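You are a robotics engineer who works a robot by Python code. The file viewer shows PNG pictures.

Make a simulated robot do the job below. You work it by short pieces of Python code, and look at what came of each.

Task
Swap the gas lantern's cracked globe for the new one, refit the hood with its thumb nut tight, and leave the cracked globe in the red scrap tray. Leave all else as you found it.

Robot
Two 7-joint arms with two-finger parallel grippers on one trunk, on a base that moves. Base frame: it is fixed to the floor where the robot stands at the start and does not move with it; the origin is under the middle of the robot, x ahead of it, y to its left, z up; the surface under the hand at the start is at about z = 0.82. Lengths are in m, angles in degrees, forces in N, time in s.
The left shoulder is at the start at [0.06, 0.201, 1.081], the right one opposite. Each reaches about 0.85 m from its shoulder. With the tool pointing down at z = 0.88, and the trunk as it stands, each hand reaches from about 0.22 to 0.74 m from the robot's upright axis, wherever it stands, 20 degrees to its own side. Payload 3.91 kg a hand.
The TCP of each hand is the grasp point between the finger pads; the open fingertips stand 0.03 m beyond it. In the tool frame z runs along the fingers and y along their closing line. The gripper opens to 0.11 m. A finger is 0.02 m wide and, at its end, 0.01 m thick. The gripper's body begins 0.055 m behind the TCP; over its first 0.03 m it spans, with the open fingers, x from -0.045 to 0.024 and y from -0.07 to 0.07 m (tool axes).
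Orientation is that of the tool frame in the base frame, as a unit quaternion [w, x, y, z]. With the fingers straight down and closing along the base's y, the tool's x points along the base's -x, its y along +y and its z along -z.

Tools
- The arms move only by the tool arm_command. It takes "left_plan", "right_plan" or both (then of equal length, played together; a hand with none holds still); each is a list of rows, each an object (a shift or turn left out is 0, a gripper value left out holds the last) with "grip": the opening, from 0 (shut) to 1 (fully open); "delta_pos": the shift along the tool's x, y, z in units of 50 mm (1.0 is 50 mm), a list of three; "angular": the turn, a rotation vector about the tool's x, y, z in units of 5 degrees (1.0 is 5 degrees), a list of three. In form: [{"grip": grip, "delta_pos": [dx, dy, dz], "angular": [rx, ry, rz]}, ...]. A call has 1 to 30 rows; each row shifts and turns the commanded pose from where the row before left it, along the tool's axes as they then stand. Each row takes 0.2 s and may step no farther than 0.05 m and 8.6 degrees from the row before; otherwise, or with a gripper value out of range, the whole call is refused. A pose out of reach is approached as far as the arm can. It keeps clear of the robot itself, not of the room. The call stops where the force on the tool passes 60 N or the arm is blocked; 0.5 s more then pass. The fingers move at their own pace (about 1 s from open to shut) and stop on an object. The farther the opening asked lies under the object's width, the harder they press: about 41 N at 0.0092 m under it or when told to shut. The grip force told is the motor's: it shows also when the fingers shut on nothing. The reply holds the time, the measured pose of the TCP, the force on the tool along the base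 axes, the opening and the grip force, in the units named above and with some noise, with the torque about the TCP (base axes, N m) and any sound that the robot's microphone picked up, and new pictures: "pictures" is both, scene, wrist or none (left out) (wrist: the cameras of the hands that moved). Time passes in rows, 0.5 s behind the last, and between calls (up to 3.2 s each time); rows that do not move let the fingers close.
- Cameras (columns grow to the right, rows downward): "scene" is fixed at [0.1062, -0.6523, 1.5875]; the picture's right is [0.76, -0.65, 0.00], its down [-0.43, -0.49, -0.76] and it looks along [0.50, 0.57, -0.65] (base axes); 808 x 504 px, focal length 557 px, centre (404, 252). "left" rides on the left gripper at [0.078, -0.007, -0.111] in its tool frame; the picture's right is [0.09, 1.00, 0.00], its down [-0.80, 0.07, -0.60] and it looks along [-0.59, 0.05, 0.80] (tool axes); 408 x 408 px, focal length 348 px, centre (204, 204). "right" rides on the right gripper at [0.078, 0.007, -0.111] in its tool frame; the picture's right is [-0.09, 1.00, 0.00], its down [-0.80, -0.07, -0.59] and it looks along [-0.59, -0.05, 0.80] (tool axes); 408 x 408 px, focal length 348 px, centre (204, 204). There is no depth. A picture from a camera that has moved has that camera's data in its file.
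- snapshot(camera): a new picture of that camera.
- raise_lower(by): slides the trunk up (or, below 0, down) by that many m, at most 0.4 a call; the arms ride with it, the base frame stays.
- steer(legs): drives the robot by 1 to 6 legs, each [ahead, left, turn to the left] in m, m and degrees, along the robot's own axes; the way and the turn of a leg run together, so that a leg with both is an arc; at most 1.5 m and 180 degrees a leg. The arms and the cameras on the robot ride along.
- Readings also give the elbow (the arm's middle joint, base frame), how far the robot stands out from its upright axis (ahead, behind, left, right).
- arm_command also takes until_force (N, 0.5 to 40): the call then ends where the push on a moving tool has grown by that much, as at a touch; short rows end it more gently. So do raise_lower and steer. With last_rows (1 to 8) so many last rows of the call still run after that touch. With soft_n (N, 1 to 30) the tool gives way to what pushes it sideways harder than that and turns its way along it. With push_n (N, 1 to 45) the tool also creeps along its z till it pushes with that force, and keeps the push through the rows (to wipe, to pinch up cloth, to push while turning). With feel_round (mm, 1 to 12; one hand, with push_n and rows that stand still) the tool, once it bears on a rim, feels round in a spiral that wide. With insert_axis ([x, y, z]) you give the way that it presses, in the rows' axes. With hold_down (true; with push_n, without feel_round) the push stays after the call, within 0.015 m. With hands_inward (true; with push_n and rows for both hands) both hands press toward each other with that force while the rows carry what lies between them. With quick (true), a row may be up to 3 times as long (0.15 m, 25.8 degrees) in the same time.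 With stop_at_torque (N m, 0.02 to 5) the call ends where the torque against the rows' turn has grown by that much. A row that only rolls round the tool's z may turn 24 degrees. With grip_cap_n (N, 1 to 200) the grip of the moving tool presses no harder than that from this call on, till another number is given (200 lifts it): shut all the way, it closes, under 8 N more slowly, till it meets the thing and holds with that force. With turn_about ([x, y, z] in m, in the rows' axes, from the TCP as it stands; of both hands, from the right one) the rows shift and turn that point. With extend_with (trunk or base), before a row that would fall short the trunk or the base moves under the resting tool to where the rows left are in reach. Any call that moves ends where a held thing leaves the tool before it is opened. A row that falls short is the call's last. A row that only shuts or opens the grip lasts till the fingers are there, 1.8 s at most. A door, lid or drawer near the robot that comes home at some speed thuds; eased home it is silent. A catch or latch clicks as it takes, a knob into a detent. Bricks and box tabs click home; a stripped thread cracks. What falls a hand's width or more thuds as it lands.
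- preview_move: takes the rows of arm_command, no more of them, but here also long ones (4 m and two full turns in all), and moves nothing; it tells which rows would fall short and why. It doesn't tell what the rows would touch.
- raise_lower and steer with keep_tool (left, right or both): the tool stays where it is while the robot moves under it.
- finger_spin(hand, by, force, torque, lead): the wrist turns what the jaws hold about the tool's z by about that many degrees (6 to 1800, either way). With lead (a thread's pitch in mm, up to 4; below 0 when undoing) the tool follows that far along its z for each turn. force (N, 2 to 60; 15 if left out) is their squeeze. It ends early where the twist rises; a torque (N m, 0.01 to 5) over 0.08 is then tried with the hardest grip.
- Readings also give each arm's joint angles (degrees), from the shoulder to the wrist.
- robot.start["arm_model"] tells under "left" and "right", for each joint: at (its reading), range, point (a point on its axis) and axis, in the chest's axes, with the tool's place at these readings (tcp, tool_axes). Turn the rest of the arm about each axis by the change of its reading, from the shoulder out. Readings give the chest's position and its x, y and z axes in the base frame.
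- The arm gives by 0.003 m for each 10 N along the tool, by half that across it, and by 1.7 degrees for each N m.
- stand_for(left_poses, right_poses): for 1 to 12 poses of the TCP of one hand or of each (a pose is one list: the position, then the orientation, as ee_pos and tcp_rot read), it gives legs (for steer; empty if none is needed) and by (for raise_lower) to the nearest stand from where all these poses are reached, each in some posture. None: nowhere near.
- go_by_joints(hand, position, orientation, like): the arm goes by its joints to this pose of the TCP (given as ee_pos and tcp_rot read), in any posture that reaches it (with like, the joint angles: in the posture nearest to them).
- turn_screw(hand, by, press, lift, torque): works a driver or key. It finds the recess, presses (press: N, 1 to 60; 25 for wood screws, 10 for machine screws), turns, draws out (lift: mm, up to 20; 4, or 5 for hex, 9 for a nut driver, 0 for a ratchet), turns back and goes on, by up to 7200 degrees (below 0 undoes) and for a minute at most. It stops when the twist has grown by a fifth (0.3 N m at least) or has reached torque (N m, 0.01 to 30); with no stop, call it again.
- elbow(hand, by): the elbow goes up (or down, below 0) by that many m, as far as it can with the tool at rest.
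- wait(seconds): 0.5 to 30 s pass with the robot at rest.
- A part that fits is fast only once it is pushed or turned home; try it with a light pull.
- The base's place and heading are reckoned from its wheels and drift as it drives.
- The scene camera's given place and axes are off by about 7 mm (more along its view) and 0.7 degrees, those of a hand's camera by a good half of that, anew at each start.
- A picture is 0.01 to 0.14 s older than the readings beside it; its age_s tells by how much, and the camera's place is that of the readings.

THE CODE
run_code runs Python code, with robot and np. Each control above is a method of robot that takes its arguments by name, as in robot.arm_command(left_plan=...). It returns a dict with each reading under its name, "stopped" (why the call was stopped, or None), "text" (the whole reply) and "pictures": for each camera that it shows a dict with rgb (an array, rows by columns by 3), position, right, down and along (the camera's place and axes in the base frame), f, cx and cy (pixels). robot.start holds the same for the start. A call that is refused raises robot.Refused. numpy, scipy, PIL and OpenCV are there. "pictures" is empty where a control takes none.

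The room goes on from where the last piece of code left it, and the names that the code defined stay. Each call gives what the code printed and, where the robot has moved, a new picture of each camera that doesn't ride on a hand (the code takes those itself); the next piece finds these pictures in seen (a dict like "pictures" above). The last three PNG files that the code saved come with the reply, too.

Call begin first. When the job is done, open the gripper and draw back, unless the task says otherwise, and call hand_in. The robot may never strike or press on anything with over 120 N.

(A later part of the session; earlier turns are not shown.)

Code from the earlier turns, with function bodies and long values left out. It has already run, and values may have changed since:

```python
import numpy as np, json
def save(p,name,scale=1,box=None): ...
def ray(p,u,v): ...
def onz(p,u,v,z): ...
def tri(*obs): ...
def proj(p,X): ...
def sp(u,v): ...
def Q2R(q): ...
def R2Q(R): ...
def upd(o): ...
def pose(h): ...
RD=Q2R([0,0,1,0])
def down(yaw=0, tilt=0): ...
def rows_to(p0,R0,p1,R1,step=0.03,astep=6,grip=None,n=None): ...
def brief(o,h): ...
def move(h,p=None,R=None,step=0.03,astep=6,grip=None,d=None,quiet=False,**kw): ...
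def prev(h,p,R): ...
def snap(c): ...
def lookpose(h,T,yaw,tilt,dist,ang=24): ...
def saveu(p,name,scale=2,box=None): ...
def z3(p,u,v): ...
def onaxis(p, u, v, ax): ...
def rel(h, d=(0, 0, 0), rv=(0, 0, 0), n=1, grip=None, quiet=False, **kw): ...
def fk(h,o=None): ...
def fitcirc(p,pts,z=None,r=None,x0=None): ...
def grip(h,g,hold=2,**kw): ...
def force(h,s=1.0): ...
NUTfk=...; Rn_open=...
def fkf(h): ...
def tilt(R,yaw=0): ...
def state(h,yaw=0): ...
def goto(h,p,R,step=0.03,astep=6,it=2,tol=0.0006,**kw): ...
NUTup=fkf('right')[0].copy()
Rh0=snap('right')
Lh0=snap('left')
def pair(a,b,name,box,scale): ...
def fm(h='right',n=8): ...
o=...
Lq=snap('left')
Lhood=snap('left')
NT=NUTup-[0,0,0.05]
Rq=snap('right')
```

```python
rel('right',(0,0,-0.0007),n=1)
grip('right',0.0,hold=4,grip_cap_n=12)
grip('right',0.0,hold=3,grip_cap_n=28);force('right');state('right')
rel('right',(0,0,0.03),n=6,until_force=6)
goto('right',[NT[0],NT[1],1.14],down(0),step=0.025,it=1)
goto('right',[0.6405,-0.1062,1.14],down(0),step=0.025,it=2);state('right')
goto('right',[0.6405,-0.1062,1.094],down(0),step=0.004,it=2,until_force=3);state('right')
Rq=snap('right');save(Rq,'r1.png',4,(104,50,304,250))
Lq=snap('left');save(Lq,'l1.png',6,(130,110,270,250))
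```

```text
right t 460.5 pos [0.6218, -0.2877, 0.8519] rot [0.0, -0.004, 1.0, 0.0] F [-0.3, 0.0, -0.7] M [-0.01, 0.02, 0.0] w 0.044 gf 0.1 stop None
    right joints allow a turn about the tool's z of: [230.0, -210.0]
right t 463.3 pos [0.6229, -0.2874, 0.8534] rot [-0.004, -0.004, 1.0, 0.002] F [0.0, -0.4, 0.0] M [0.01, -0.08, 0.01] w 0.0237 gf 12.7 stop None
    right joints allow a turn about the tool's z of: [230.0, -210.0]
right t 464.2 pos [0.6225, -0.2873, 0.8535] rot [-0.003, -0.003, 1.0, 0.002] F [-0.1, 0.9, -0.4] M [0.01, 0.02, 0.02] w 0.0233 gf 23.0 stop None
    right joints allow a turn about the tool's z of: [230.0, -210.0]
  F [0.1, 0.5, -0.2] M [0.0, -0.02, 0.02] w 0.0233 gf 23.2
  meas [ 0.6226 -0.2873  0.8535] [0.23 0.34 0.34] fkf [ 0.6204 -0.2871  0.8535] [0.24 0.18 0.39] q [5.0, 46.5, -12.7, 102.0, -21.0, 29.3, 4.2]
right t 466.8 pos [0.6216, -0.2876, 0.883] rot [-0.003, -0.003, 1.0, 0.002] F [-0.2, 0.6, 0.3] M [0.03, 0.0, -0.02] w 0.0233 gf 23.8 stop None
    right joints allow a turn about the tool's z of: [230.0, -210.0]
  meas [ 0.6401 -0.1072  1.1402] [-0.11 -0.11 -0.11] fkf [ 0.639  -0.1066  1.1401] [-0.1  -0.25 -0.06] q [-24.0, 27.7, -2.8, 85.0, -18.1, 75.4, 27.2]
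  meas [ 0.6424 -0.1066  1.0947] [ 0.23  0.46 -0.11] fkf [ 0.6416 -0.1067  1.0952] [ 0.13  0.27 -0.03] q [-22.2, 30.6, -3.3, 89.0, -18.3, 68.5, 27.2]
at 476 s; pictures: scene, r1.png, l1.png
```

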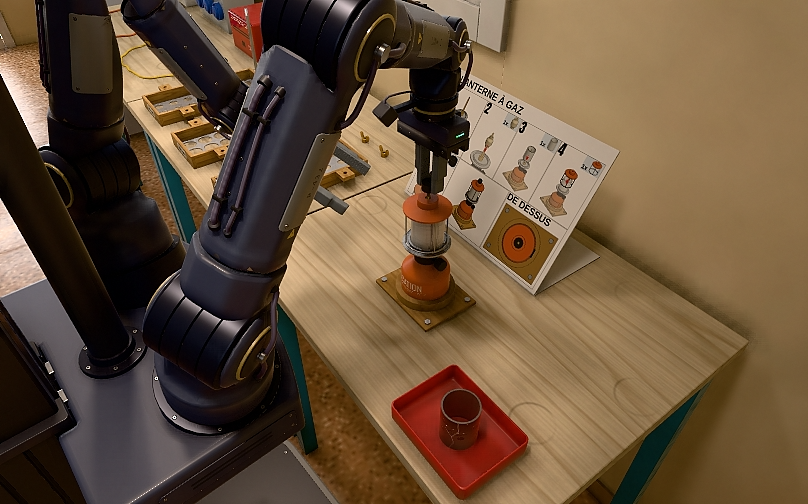

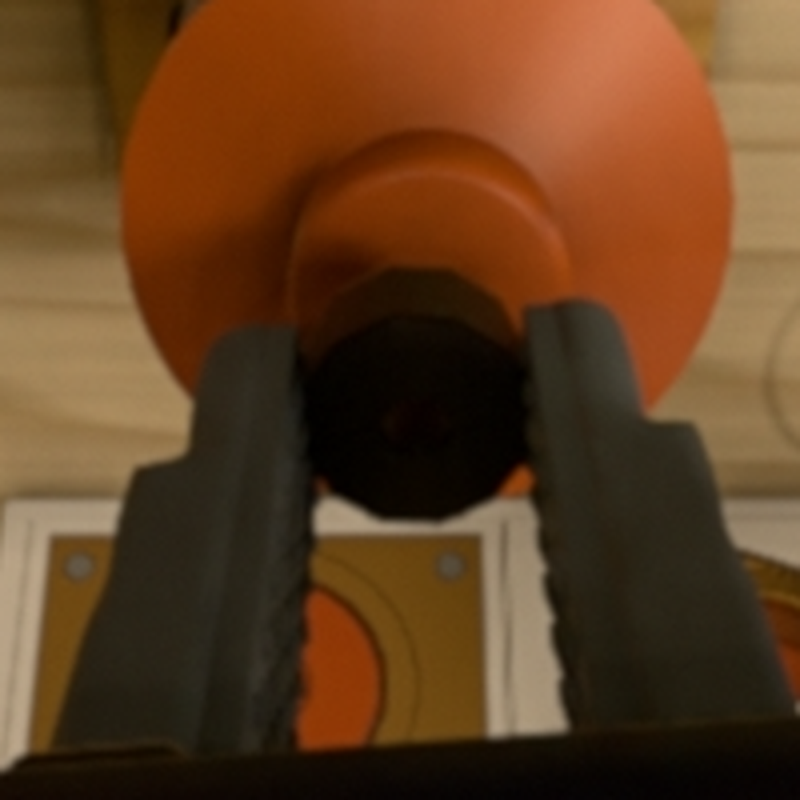

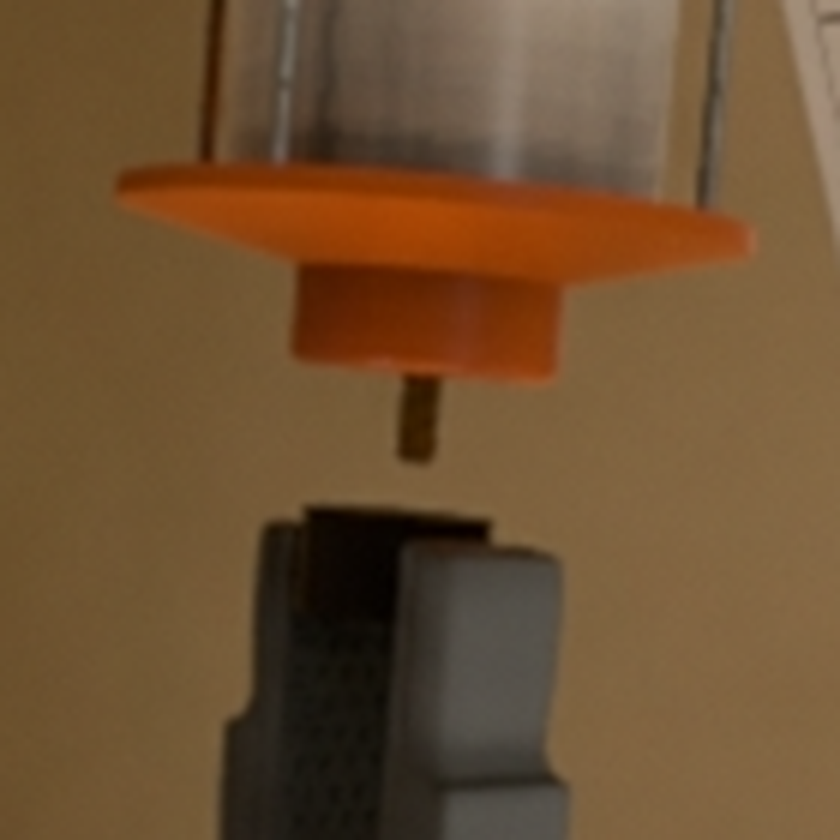

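```python
rel('right',(0.0012,0.0011,-0.003),n=2);state('right')
Rq=snap('right');save(Rq,'r1.png',4,(104,50,304,250))
Lq=snap('left');save(Lq,'l1.png',10,(160,150,240,230))
```

```text
right t 476.7 pos [0.6437, -0.1069, 1.0914] rot [-0.004, 0.001, 1.0, 0.002] F [-0.3, 0.6, -0.4] M [0.0, 0.04, 0.01] w 0.0233 gf 23.6 stop None
    right joints allow a turn about the tool's z of: [200.0, -220.0]
  meas [ 0.6437 -0.1069  1.0914] [ 0.23  0.46 -0.11] fkf [ 0.6424 -0.1053  1.0926] [ 0.22  0.18 -0.1 ] q [-22.2, 30.9, -3.3, 89.1, -18.3, 68.0, 27.4]
at 477 s; pictures: scene, r1.png, l1.png
```

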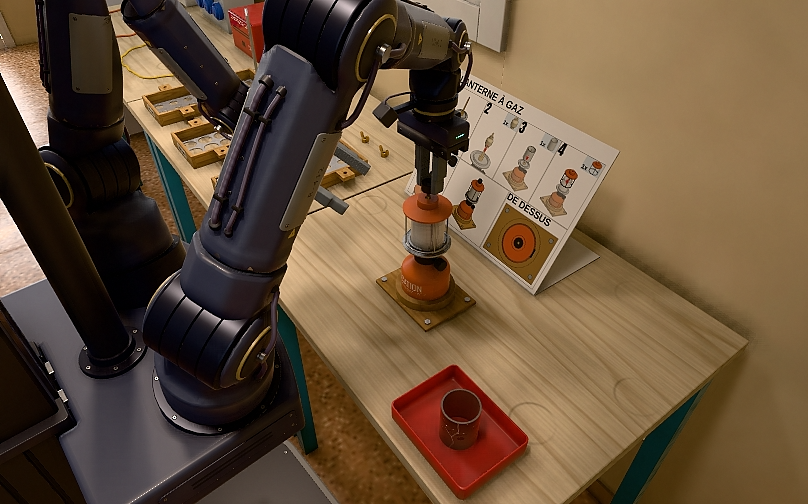

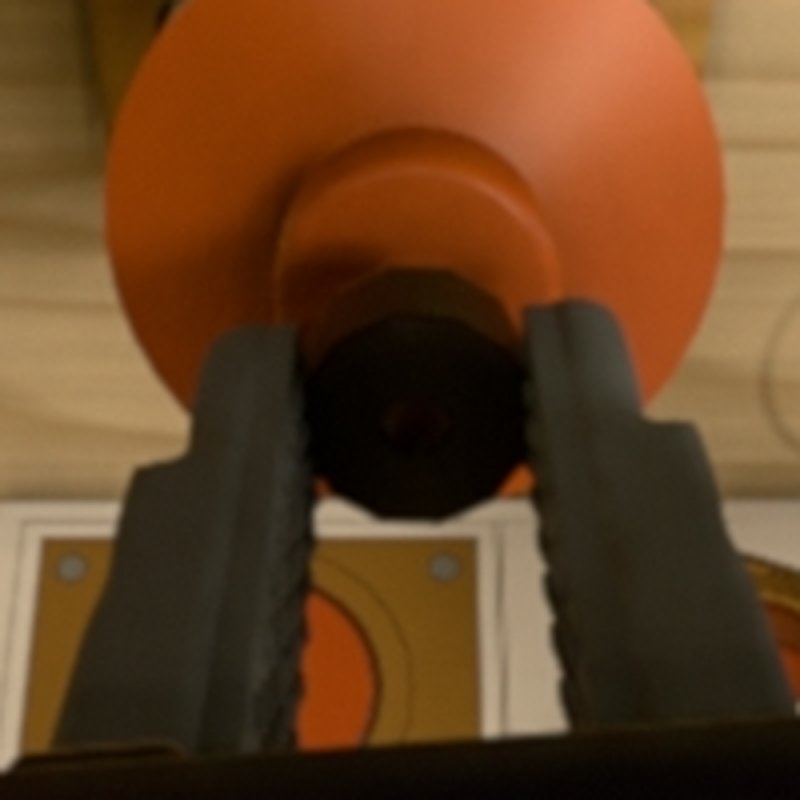

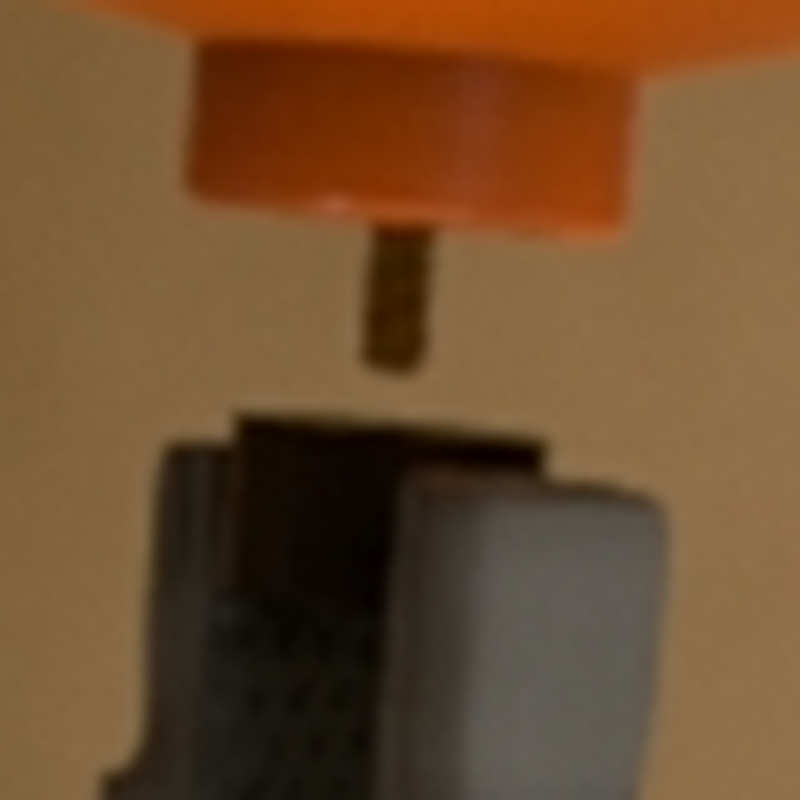

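```python
rel('right',(0,-0.0003,-0.002),n=1,quiet=True)
for i in range(20):
    z=fkf('right')[0][2]
    F1,M1=fm(n=1);print(fkf('right')[0],F1,M1)
    if F1[2]>1.5 or z<1.076: break
    lat=np.clip(F1[:2]*0.00015,-0.0005,0.0005)
    rel('right',(lat[0],lat[1],-0.0009),n=1,quiet=True)
Rq=snap('right');save(Rq,'r1.png',4,(104,50,304,250))
Lq=snap('left');save(Lq,'l1.png',10,(160,150,240,230))
```

```text
[ 0.6414 -0.1058  1.0909] [-0.21 -0.09 -0.33] [ 0.01 -0.01  0.01]
[ 0.6425 -0.1055  1.089 ] [ 0.1  -0.04 -0.11] [-0.01  0.    0.  ]
[ 0.6425 -0.1071  1.0884] [-0.3  -0.42 -0.16] [-0.01  0.03  0.  ]
[ 0.6421 -0.1064  1.087 ] [-0.73 -0.46  0.85] [ 0.01  0.02 -0.02]
[ 0.6415 -0.1051  1.0865] [ 0.06 -0.49 -0.11] [-0.06  0.01  0.01]
[ 0.6421 -0.1063  1.086 ] [-0.34  0.39  0.37] [-0.02  0.03  0.01]
[ 0.6423 -0.1059  1.0853] [-1.25  0.15 -0.06] [-0.01  0.01  0.  ]
[ 0.6419 -0.1061  1.0837] [ 0.22 -0.33 -0.06] [-0.04 -0.03  0.  ]
[ 0.6427 -0.106   1.0827] [-2.68  0.89  1.02] [0.04 0.1  0.01]
[ 0.643  -0.1059  1.0827] [-3.04  0.9   0.59] [0.03 0.08 0.01]
[ 0.6418 -0.1064  1.0804] [-1.88  1.46 -0.75] [0.05 0.   0.01]
[ 0.6416 -0.1059  1.0802] [0.82 1.83 1.65] [0.   0.01 0.  ]
at 489 s; pictures: scene, r1.png, l1.png
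```

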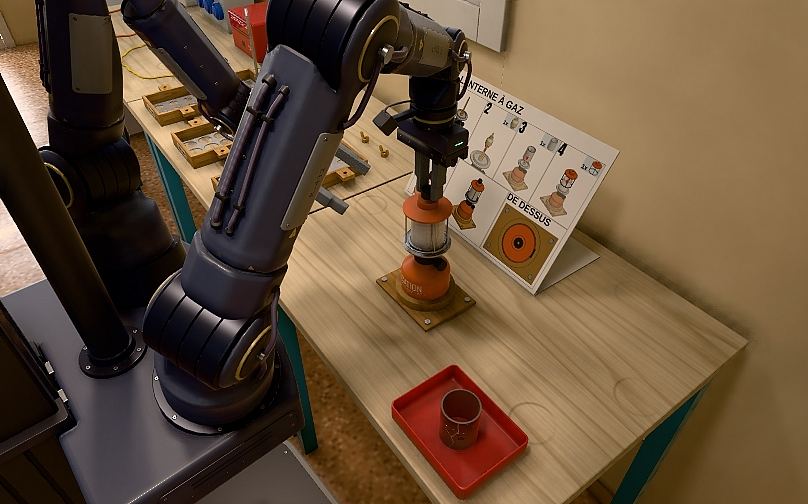

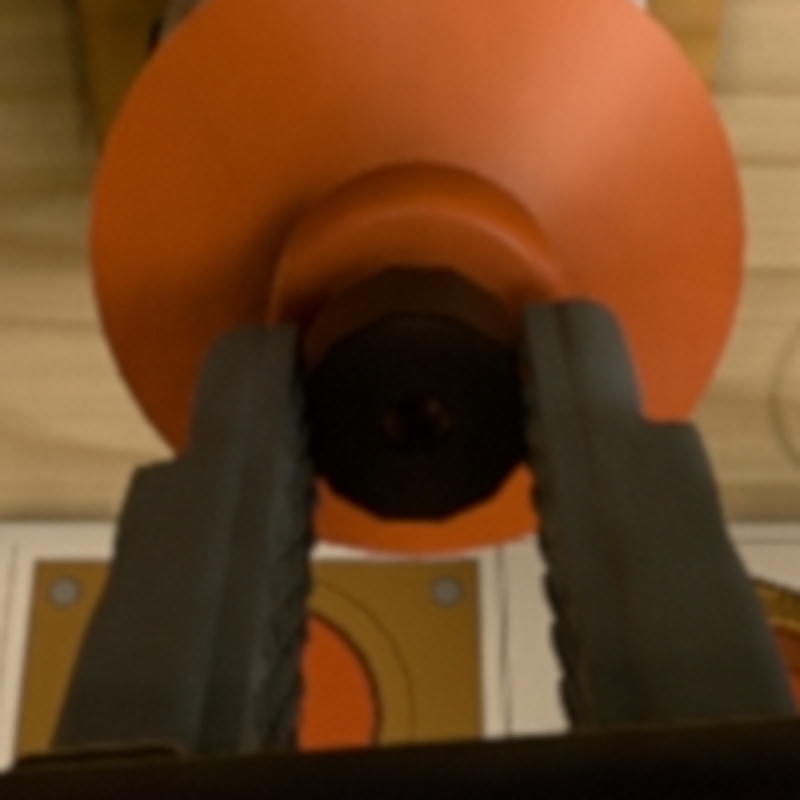

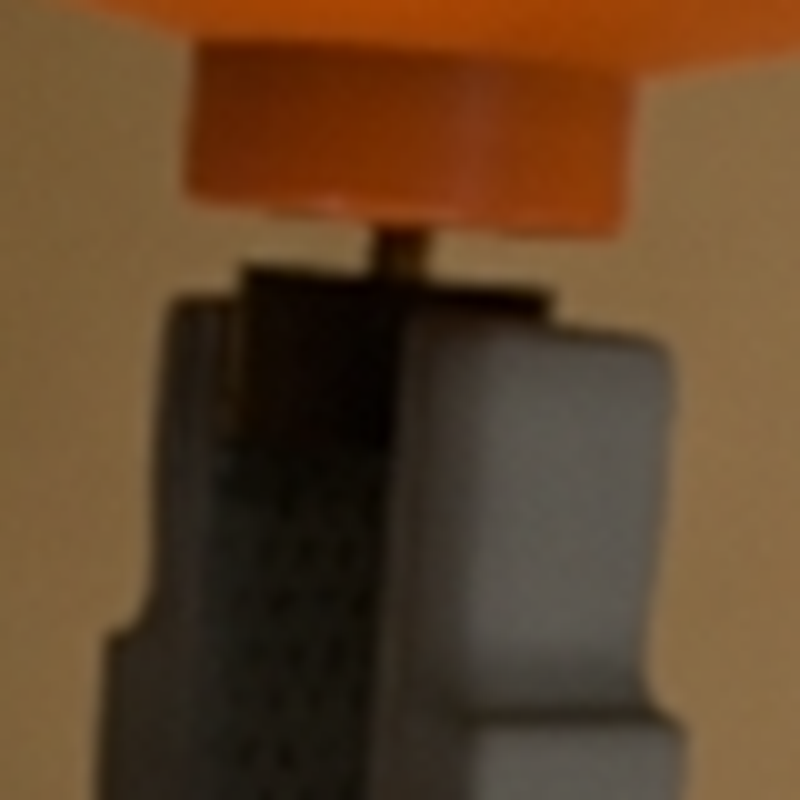

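```python
grip('right',0.31,hold=2,grip_cap_n=200)
Lq0=snap('left')
goto('right',[0.6405,-0.1058,1.0797],down(0),it=2);state('right')
Rq=snap('right');save(Rq,'r0.png',4,(104,50,304,250))
o=upd(robot.finger_spin(hand='right',by=400,force=15,lead=1.0)); brief(o,'right');state('right')
Rq=snap('right');save(Rq,'r1.png',4,(104,50,304,250))
Lq=snap('left');pair(Lq0,Lq,'l1.png',(160,150,240,205),10)
```

```text
right t 489.7 pos [0.6424, -0.1079, 1.0791] rot [-0.003, 0.0, 1.0, 0.002] F [1.2, -0.4, 0.5] M [-0.03, -0.02, -0.02] w 0.0345 gf 0.1 stop None
    right joints allow a turn about the tool's z of: [200.0, -220.0]
  meas [ 0.643  -0.1078  1.0805] [-0.11  0.   -0.11] fkf [ 0.641  -0.1063  1.0805] [-0.03 -0.01 -0.03] q [-22.0, 31.4, -3.6, 90.7, -18.8, 65.8, 27.7]
right t 519.0 pos [0.6406, -0.1055, 1.0785] rot [-0.004, 0.347, 0.938, 0.001] F [-0.5, 0.3, 0.1] M [0.01, -0.03, 0.02] w 0.0378 gf 0.0 stop None
    fingers rolled: 400.0 | strokes: 4
  meas [ 0.6406 -0.1055  1.0785] [  0.12   0.47 -40.6 ] fkf [ 0.6392 -0.1054  1.0789] [  0.18   0.24 -40.64] q [-39.7, 34.2, -29.2, 91.1, -3.6, 63.4, 56.5]
at 519 s; pictures: scene, r0.png, r1.png, l1.png
```

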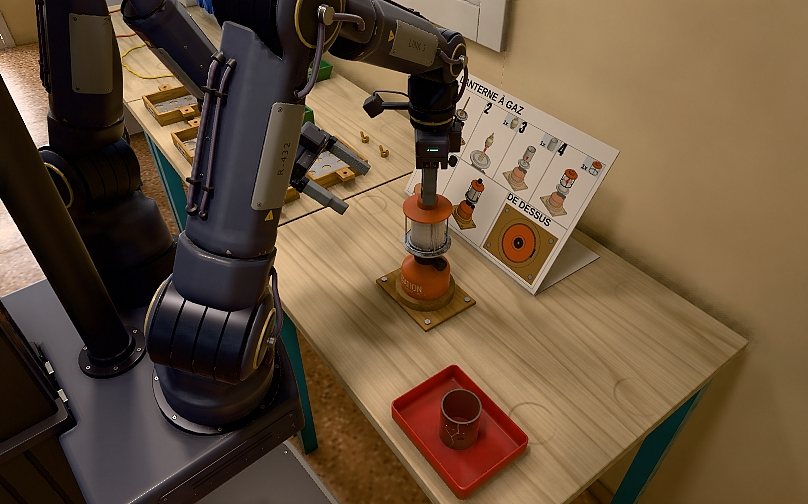

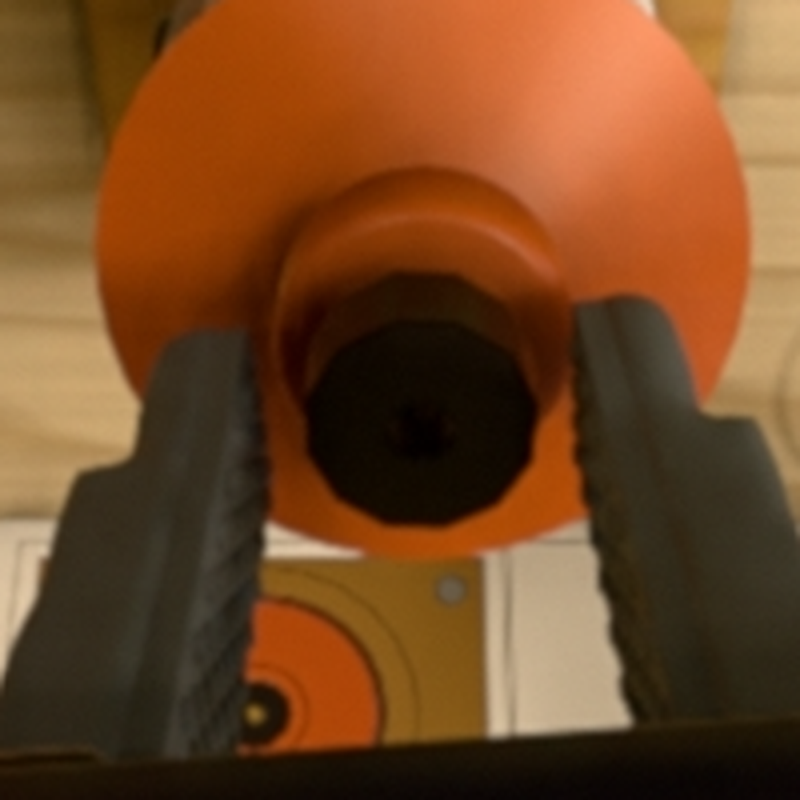

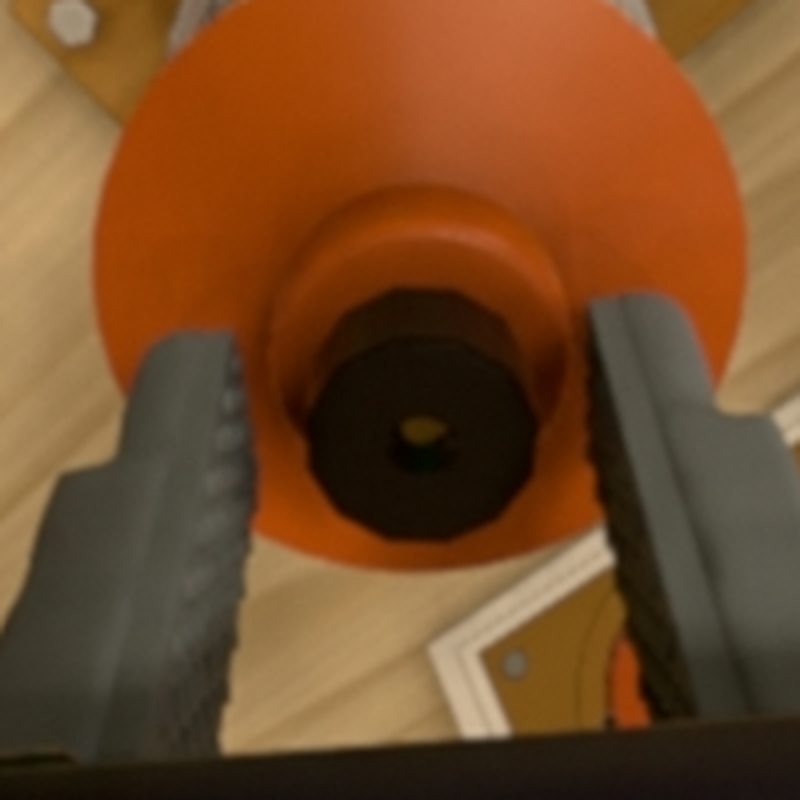

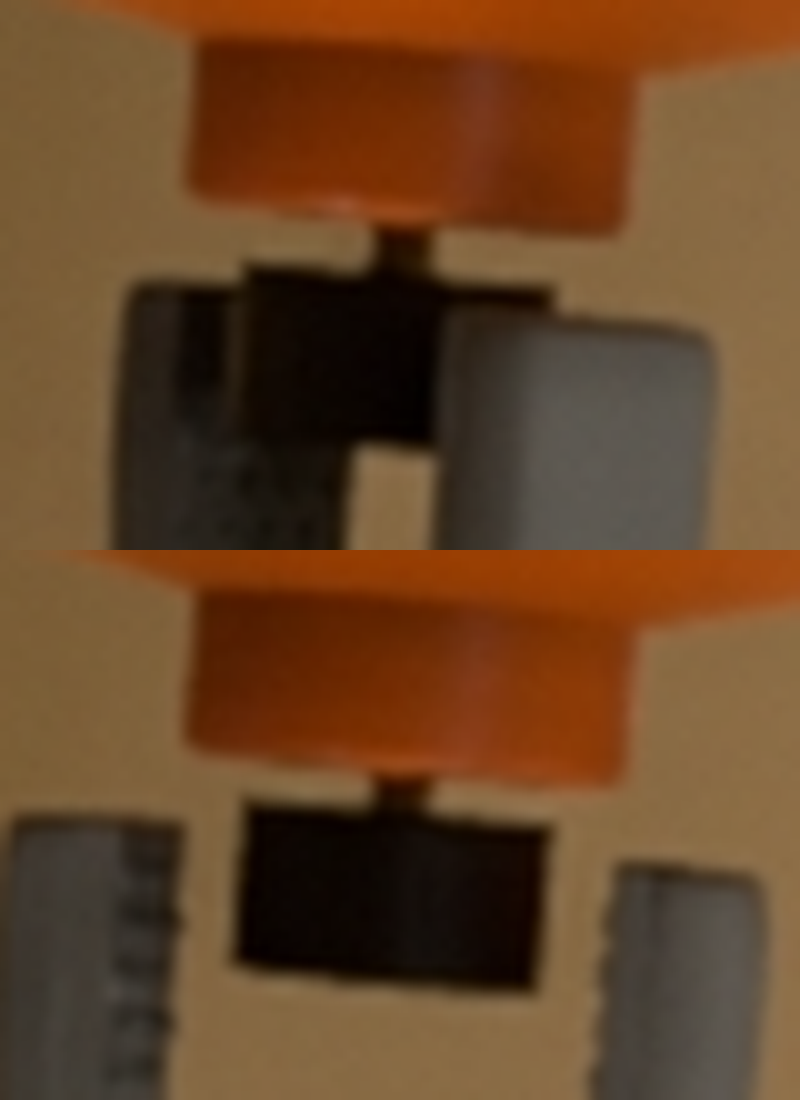

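```python
rel('right',(0.0009,-0.0003,0),n=1)
o=upd(robot.finger_spin(hand='right',by=1500,force=15,lead=1.0)); brief(o,'right');state('right')
Rq=snap('right');save(Rq,'r1.png',4,(104,50,304,250))
Lq=snap('left');save(Lq,'l1.png',4,(110,10,310,235))
```

```text
right t 519.6 pos [0.6421, -0.1064, 1.0784] rot [-0.004, 0.347, 0.938, 0.001] F [-0.7, -0.8, -0.1] M [-0.02, -0.04, 0.02] w 0.0378 gf 0.1 stop None
    right joints allow a turn about the tool's z of: [160.0, -260.0]
right t 604.5 pos [0.6408, -0.1058, 1.078] rot [-0.009, 0.478, 0.878, 0.003] F [-0.2, 0.5, 0.0] M [-0.01, 0.02, -0.02] w 0.0372 gf 0.1 stop it turns too hard, or the strokes slip, at about 0.33 N m
    fingers rolled: 1095.0 | strokes: 10 | stopped: it turns too hard, or the strokes slip, at about 0.33 N m
  meas [ 0.6408 -0.1058  1.078 ] [  0.36   1.08 -57.13] fkf [ 0.6397 -0.106   1.0788] [  0.39   0.89 -57.1 ] q [-41.9, 35.2, -33.2, 90.8, -0.3, 63.7, 70.2]
at 605 s; pictures: scene, r1.png, l1.png
```

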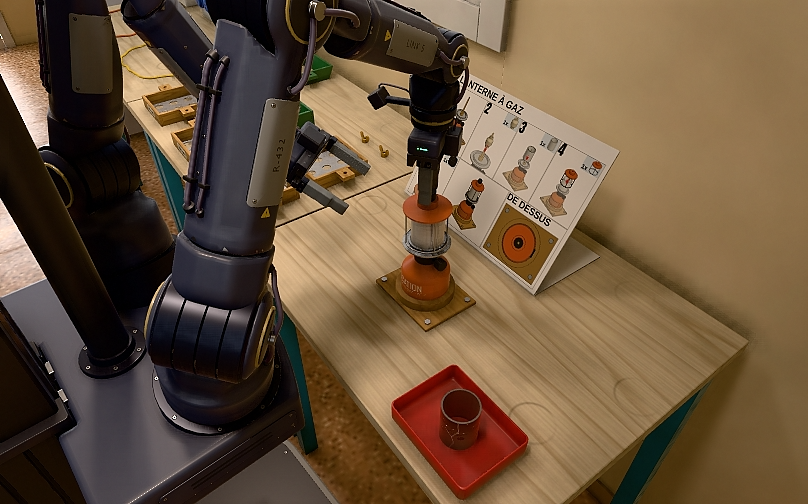

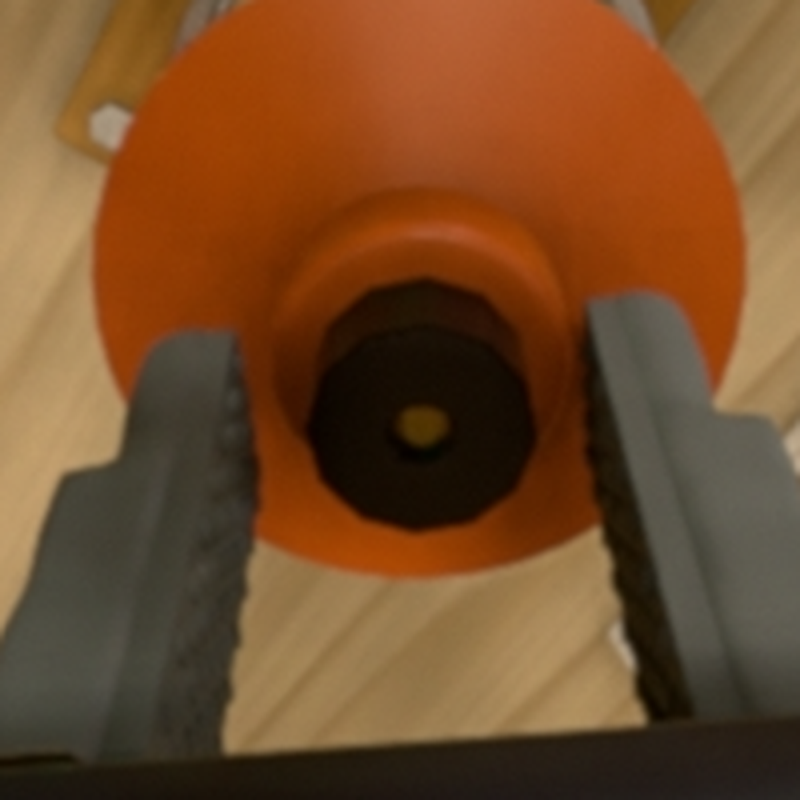

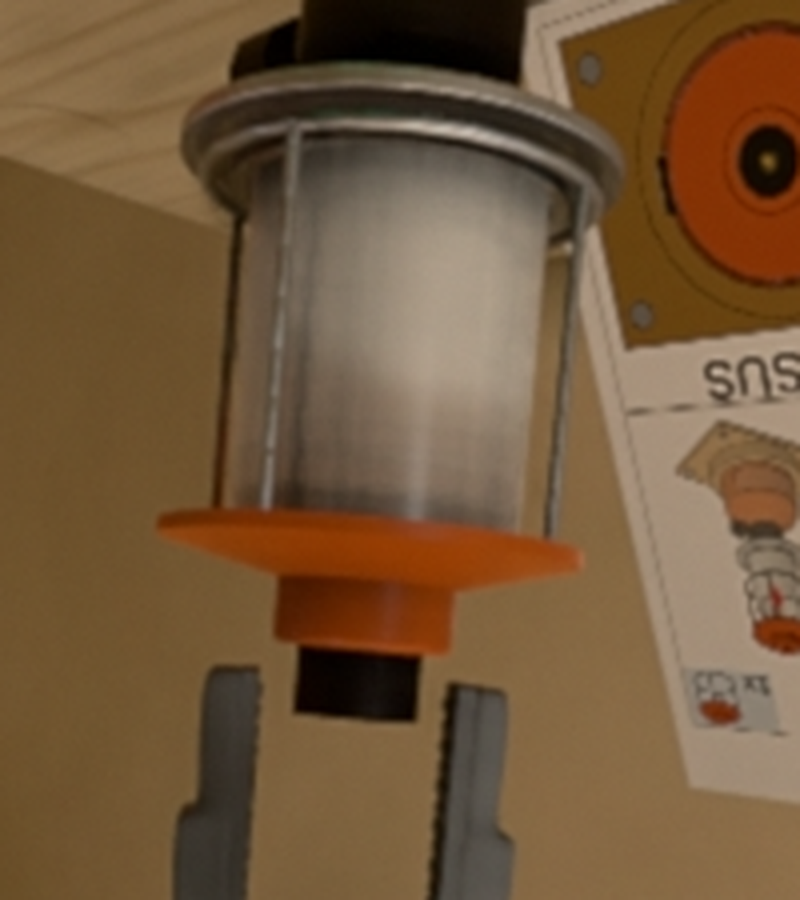

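```python
goto('right',[0.6400,-0.1060,1.0768],down(-45),astep=4,it=3);state('right',-45)
Rq0=snap('right')
grip('right',0.0,hold=4,grip_cap_n=200);print(fm(n=2));state('right',-45)
for i in range(12):
    o=upd(robot.arm_command(right_plan=[{'angular':[0,0,(0.6 if i<4 else 1.5)/5]},{},{},{}]))
    print(i,o['right_moment'],o['right_wrist_force'],o['right_joint angles'][6],o['right_grip_width'],o['stopped'],[l for l in o['text'].split('\n') if 'sound' in l or 'heard' in l])
    if o['right_moment'][2]>0.52: break
Rq=snap('right');pair(Rq0,Rq,'r1.png',(134,100,284,200),5)
Lq=snap('left');save(Lq,'l1.png',4,(110,10,310,235))
```

```text
meas [ 0.6425 -0.1059  1.0764] [-0.06  0.15 -0.03] fkf [ 0.6396 -0.1061  1.0769] [-0.06  0.12 -0.09] q [-40.5, 34.7, -30.5, 91.2, -3.0, 63.1, 60.4]
right t 607.5 pos [0.6427, -0.1057, 1.0768] rot [-0.001, 0.38, 0.925, 0.0] F [0.5, 0.7, 2.8] M [0.04, -0.04, 0.0] w 0.0244 gf 41.2 stop None
    right joints allow a turn about the tool's z of: [150.0, -260.0]
(array([1.635, 0.705, 2.335]), array([ 0.025, -0.045, -0.025]))
  meas [ 0.6427 -0.1057  1.0768] [0.04 0.11 0.33] fkf [ 0.6397 -0.1062  1.0773] [0.04 0.09 0.28] q [-40.4, 34.6, -30.4, 91.2, -3.0, 63.1, 60.0]
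0 [0.01, -0.06, 0.11] [2.7, 1.1, 2.1] 60.4 0.0243 None []
1 [-0.03, 0.05, 0.06] [1.8, 3.2, 2.6] 60.9 0.0243 None []
2 [-0.08, 0.07, 0.07] [1.7, 1.1, 2.1] 61.5 0.0239 None []
3 [0.03, -0.05, 0.03] [-1.5, 2.0, 1.8] 61.7 0.0239 None []
4 [0.11, -0.03, 0.04] [-0.1, 2.4, 1.6] 63.6 0.0241 None []
5 [0.07, 0.01, 0.04] [-0.6, 2.7, 2.4] 64.5 0.0242 None []
6 [-0.02, -0.05, -0.04] [1.6, 1.6, 2.2] 66.0 0.0237 None []
7 [0.09, -0.08, -0.03] [2.0, 1.4, 0.6] 67.4 0.0232 None []
8 [0.04, -0.11, 0.02] [1.3, -0.1, 0.2] 68.9 0.0232 None []
9 [0.01, -0.13, 0.14] [1.8, 1.1, 1.1] 70.1 0.0231 None []
10 [-0.02, 0.06, 0.14] [0.8, 1.4, 0.3] 71.1 0.0231 None []
11 [0.09, 0.06, 0.2] [-1.3, 3.0, -2.9] 72.5 0.0231 None []
at 619 s; pictures: scene, r1.png, l1.png
```

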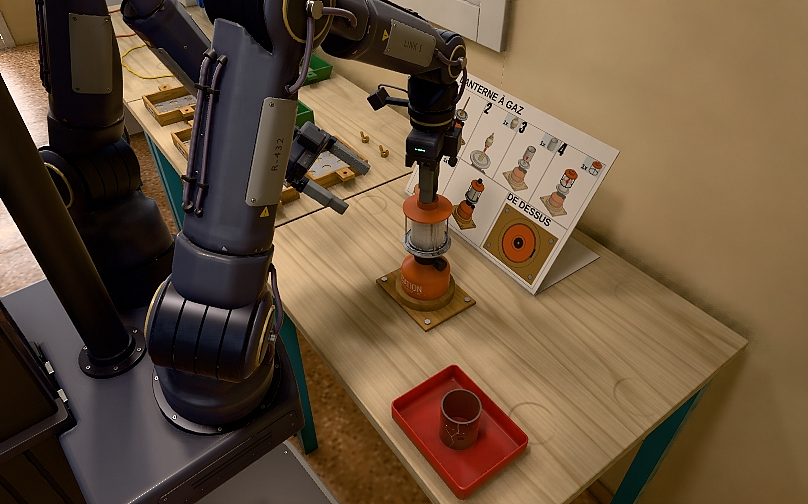

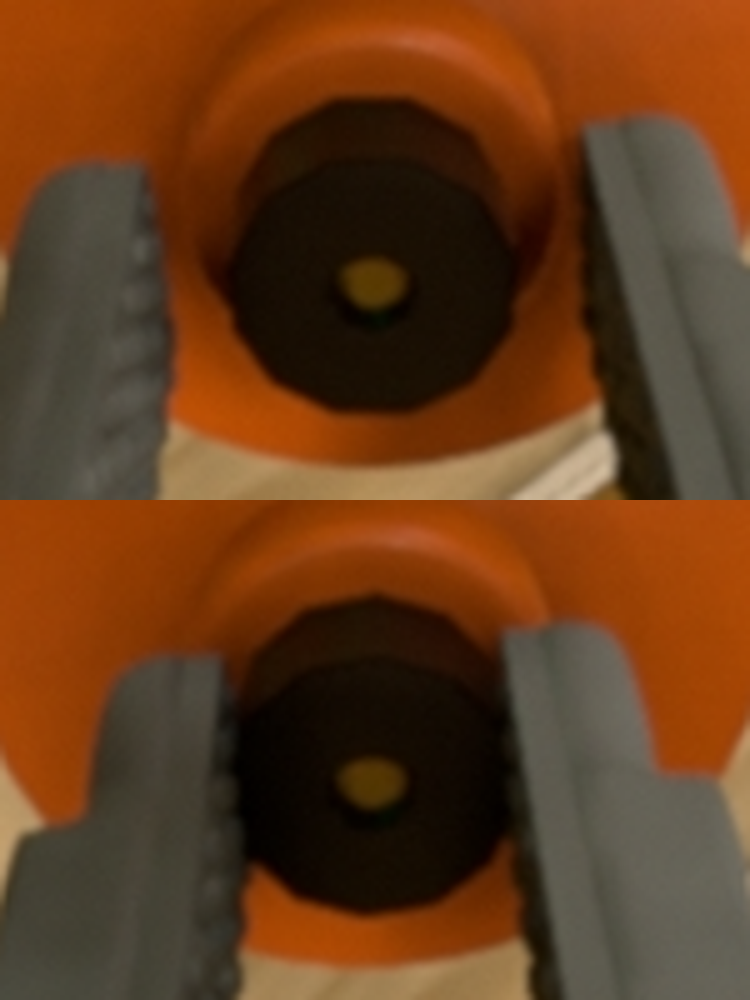

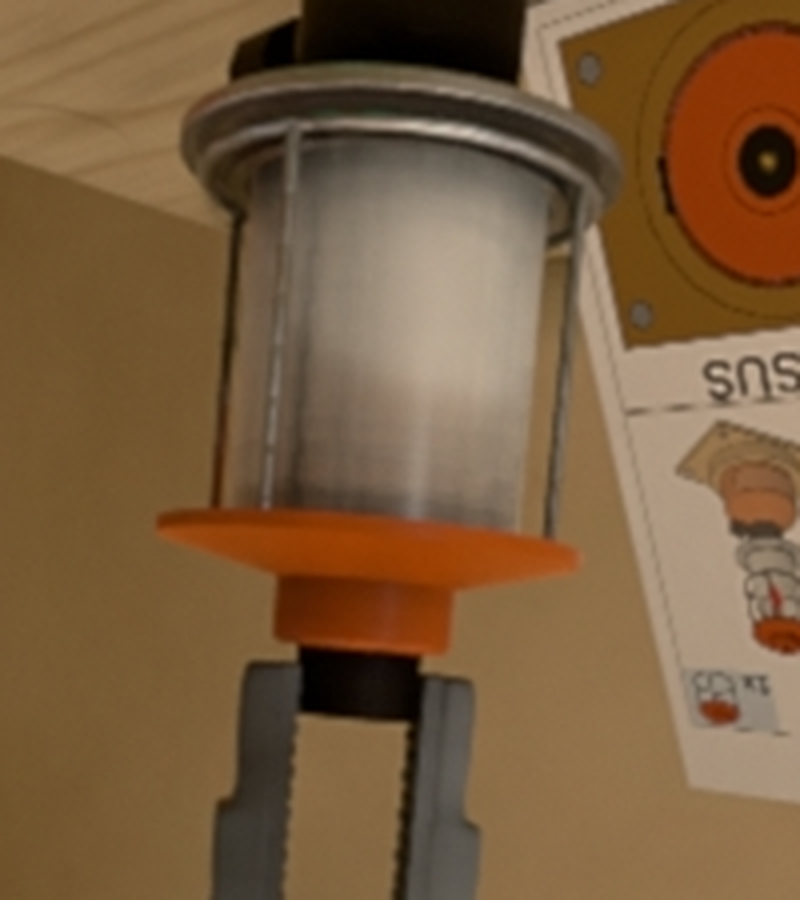

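```python
Rq0=snap('right')
for i in range(20):
    o=upd(robot.arm_command(right_plan=[{'angular':[0,0,(0.5 if i<6 else 1.5)/5]},{},{},{}]))
    ex=[ln for ln in o['text'].split('\n') if not ln.startswith(('time_s','left','right','trunk','robot x','stands out','chest'))]
    print(i,o['right_moment'],o['right_wrist_force'],o['right_joint angles'][6],o['right_grip_width'],o['stopped'],ex)
    if o['right_moment'][2]>0.53: break
Rq=snap('right');pair(Rq0,Rq,'r1.png',(134,100,284,200),5)
Lq=snap('left');save(Lq,'l1.png',4,(110,10,310,235))
```

```text
0 [-0.06, -0.04, 0.23] [-0.4, 2.7, 0.2] 72.7 0.0231 None []
1 [0.1, -0.02, 0.22] [-1.4, 2.6, 0.4] 73.1 0.0231 None []
2 [0.06, -0.15, 0.2] [-1.0, 3.6, 1.9] 73.3 0.0231 None []
3 [0.01, -0.03, 0.18] [0.0, 3.1, 0.7] 74.0 0.0231 None []
4 [-0.02, -0.09, 0.23] [-0.2, 4.1, 0.3] 74.5 0.0231 None []
5 [-0.04, 0.02, 0.16] [-0.8, 3.4, 0.9] 74.7 0.0231 None []
6 [-0.02, 0.08, 0.19] [0.3, 4.4, -0.2] 76.1 0.0231 None []
7 [0.01, -0.12, 0.29] [-1.3, 2.4, 0.4] 77.1 0.0233 None []
8 [0.11, -0.17, 0.25] [2.2, 3.3, -0.1] 78.7 0.0233 None []
9 [-0.01, -0.04, 0.24] [1.2, 1.7, 1.3] 80.1 0.0233 None []
10 [0.05, -0.1, 0.3] [-1.8, 2.5, -0.3] 81.1 0.0233 None []
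11 [0.06, 0.01, 0.2] [-2.1, 2.7, 1.9] 82.4 0.0233 None []
12 [0.08, -0.19, 0.22] [-2.0, 1.5, 1.7] 83.9 0.0233 None []
13 [0.0, -0.17, 0.24] [0.7, 4.7, 0.0] 85.0 0.0233 None []
14 [-0.01, -0.16, 0.32] [-2.3, 3.1, -0.9] 86.4 0.0233 None []
15 [0.03, -0.09, 0.28] [-1.4, 3.7, 0.5] 87.6 0.0233 None []
16 [-0.07, 0.0, 0.2] [-3.8, 4.3, 0.8] 89.0 0.0233 None []
17 [0.04, -0.12, 0.23] [-4.5, 4.1, 0.0] 90.4 0.0233 None []
18 [0.03, -0.09, 0.28] [-2.7, 2.2, 1.6] 91.5 0.0233 None []
19 [-0.02, 0.02, 0.3] [-2.8, 3.1, 1.2] 93.0 0.0233 None []
at 638 s; pictures: scene, r1.png, l1.png
```

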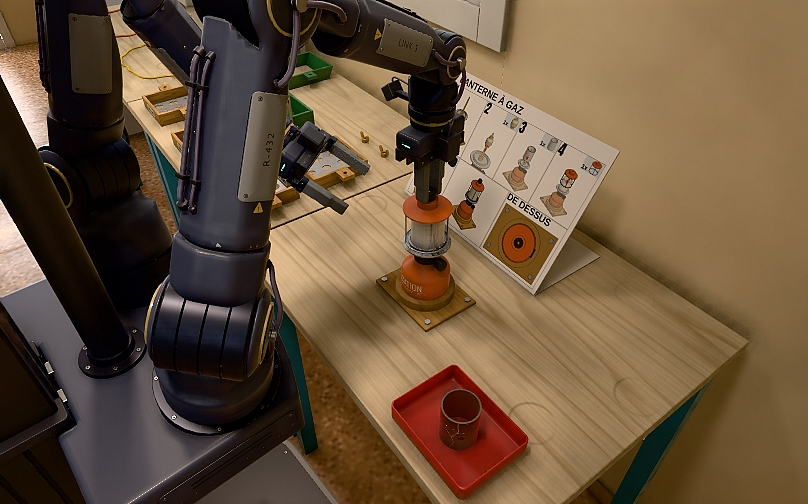

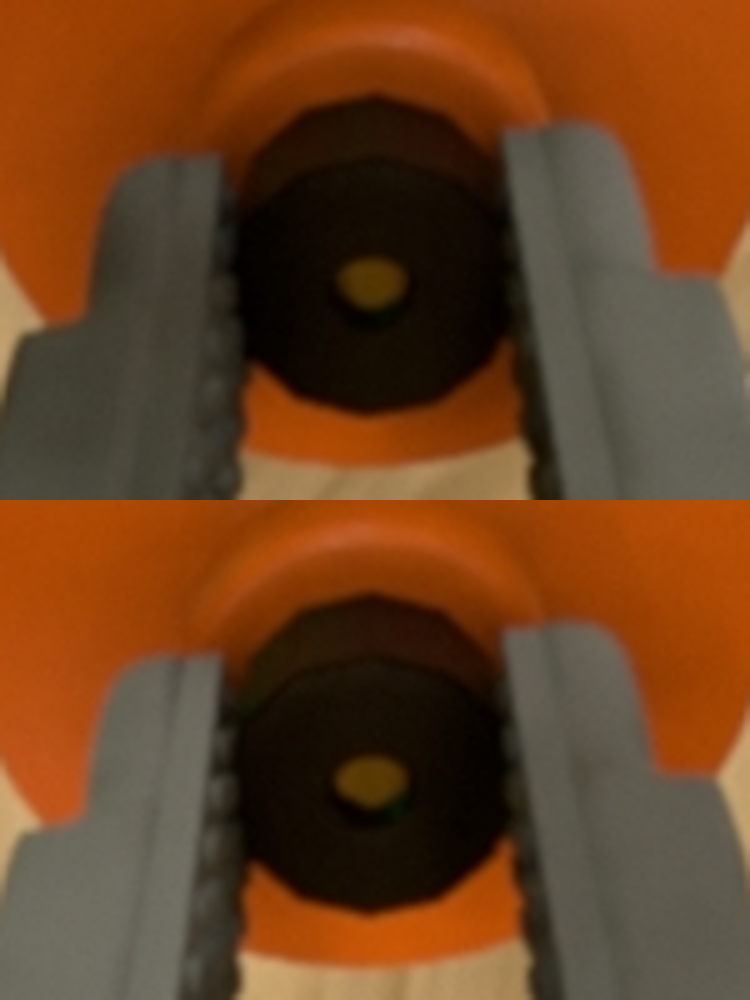

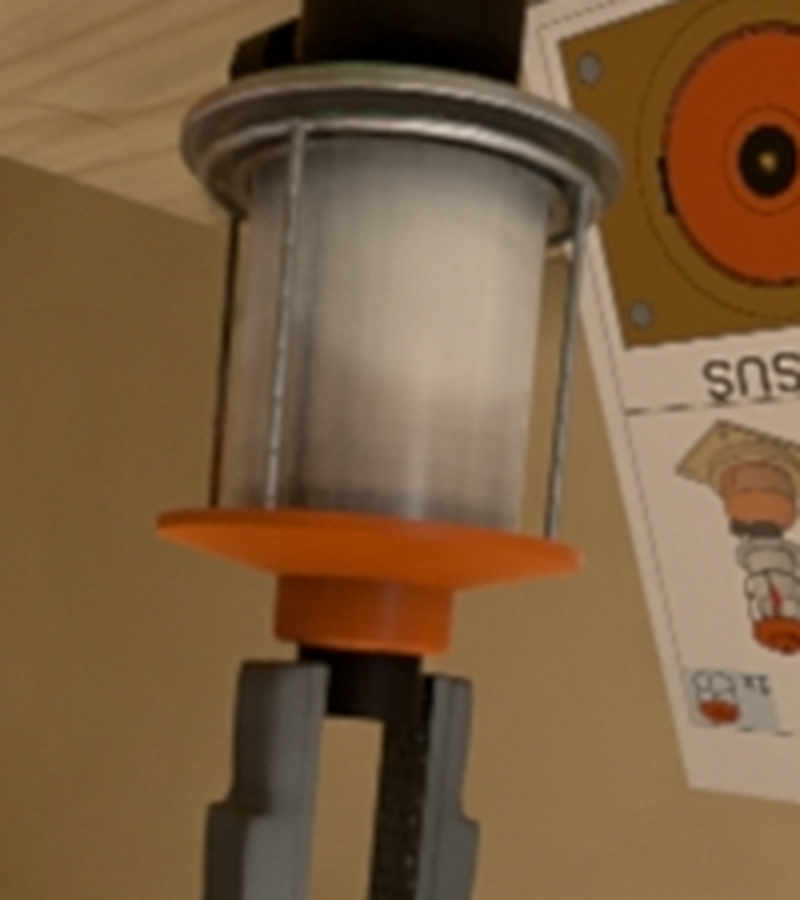

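```python
y0=np.degrees((fkf('right')[1]*RD.inv()).as_rotvec())[2];print(y0)
grip('right',0.33,hold=2)
goto('right',[0.6400,-0.1058,1.0768],down(y0+91),astep=7,it=3);state('right',y0+91)
grip('right',0.0,hold=4);print(fm(n=2))
Rq0=snap('right')
tot=0
for i in range(30):
    st=1 if i<2 else 4
    o=upd(robot.arm_command(right_plan=[{'angular':[0,0,st/10]}]*2+[{},{}]));tot+=st
    ex=[ln for ln in o['text'].split('\n') if not ln.startswith(('time_s','left','right','trunk','robot x','stands out','chest'))]
    m=np.mean([o['right_moment'][2],upd(robot.wait(seconds=0.5))['right_moment'][2]])
    print(tot,round(m,2),o['right_wrist_force'],o['right_joint angles'][6],o['right_grip_width'],o['stopped'],ex)
    if m>0.5 or o['right_grip_width']>0.0243 or o['stopped'] or ex: break
Rq=snap('right');pair(Rq0,Rq,'r1.png',(134,100,284,200),5)
Lq=snap('left');save(Lq,'l1.png',4,(110,10,310,235))
```

```text
-82.76183877877833
right t 638.8 pos [0.6419, -0.1086, 1.0759] rot [-0.001, 0.666, 0.746, 0.002] F [0.3, 0.4, 0.2] M [0.01, 0.0, 0.03] w 0.0362 gf 0.1 stop None
    right joints allow a turn about the tool's z of: [110.0, -300.0]
  meas [ 0.6432 -0.1059  1.0766] [-0.02  0.23  0.02] fkf [ 0.6408 -0.106   1.0773] [-0.04  0.12 -0.09] q [-31.3, 32.6, -17.0, 90.9, -11.3, 64.0, 13.7]
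right t 644.6 pos [0.6428, -0.1054, 1.0769] rot [-0.003, -0.073, 0.997, 0.001] F [-0.4, 1.5, -0.7] M [0.07, 0.0, 0.03] w 0.023 gf 41.2 stop None
    right joints allow a turn about the tool's z of: [200.0, -210.0]
(array([-0.555,  2.345,  0.355]), array([ 0.065, -0.01 ,  0.02 ]))
1 0.22 [-0.9, 2.9, 1.9] 14.0 0.023 None []
2 0.3 [-0.5, 2.6, 0.1] 15.0 0.023 None []
6 0.3 [-1.1, -0.3, -0.1] 18.7 0.023 None []
10 0.26 [2.1, -0.5, 0.3] 22.3 0.023 None []
14 0.25 [0.9, 0.0, 0.5] 26.0 0.023 None []
18 0.3 [1.9, 1.7, 1.3] 29.6 0.023 None []
22 0.3 [2.3, 1.0, 1.8] 33.2 0.023 None []
26 0.28 [-0.9, -2.1, 1.9] 36.7 0.023 None []
30 0.32 [-0.8, -2.1, 1.1] 40.2 0.023 None []
34 0.3 [-0.6, -0.6, 0.8] 43.6 0.023 None []
38 0.36 [0.1, 0.1, 0.8] 47.2 0.023 None []
42 0.39 [0.6, 0.8, 0.0] 50.8 0.023 None []
46 0.42 [3.4, -1.8, 0.6] 53.5 0.023 None []
50 0.36 [2.5, -2.8, 1.2] 57.1 0.0231 None []
54 0.38 [4.3, -0.4, 0.3] 60.6 0.0231 None []
58 0.36 [-0.3, -0.8, 0.1] 64.0 0.0231 None []
62 0.4 [-0.1, -0.6, 2.8] 67.5 0.0231 None []
66 0.43 [-1.2, -1.7, 0.6] 71.0 0.0231 None []
70 0.48 [-1.3, -0.4, 1.6] 74.0 0.0231 None []
74 0.45 [-2.9, -2.8, 3.0] 77.6 0.0231 None []
78 0.4 [-1.9, -2.4, 2.2] 81.2 0.0231 None []
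82 0.47 [-2.3, -2.1, -0.2] 84.7 0.0232 None []
86 0.48 [-1.8, -3.4, 0.8] 88.1 0.0232 None []
90 0.4 [-2.2, 0.7, 0.1] 91.7 0.0237 None []
94 0.42 [-0.1, 1.3, 0.8] 95.1 0.0241 None []
98 0.33 [-1.4, -2.1, 2.3] 98.8 0.0242 None []
102 0.38 [0.5, -0.3, 1.7] 102.1 0.0245 None []
at 684 s; pictures: scene, r1.png, l1.png
```

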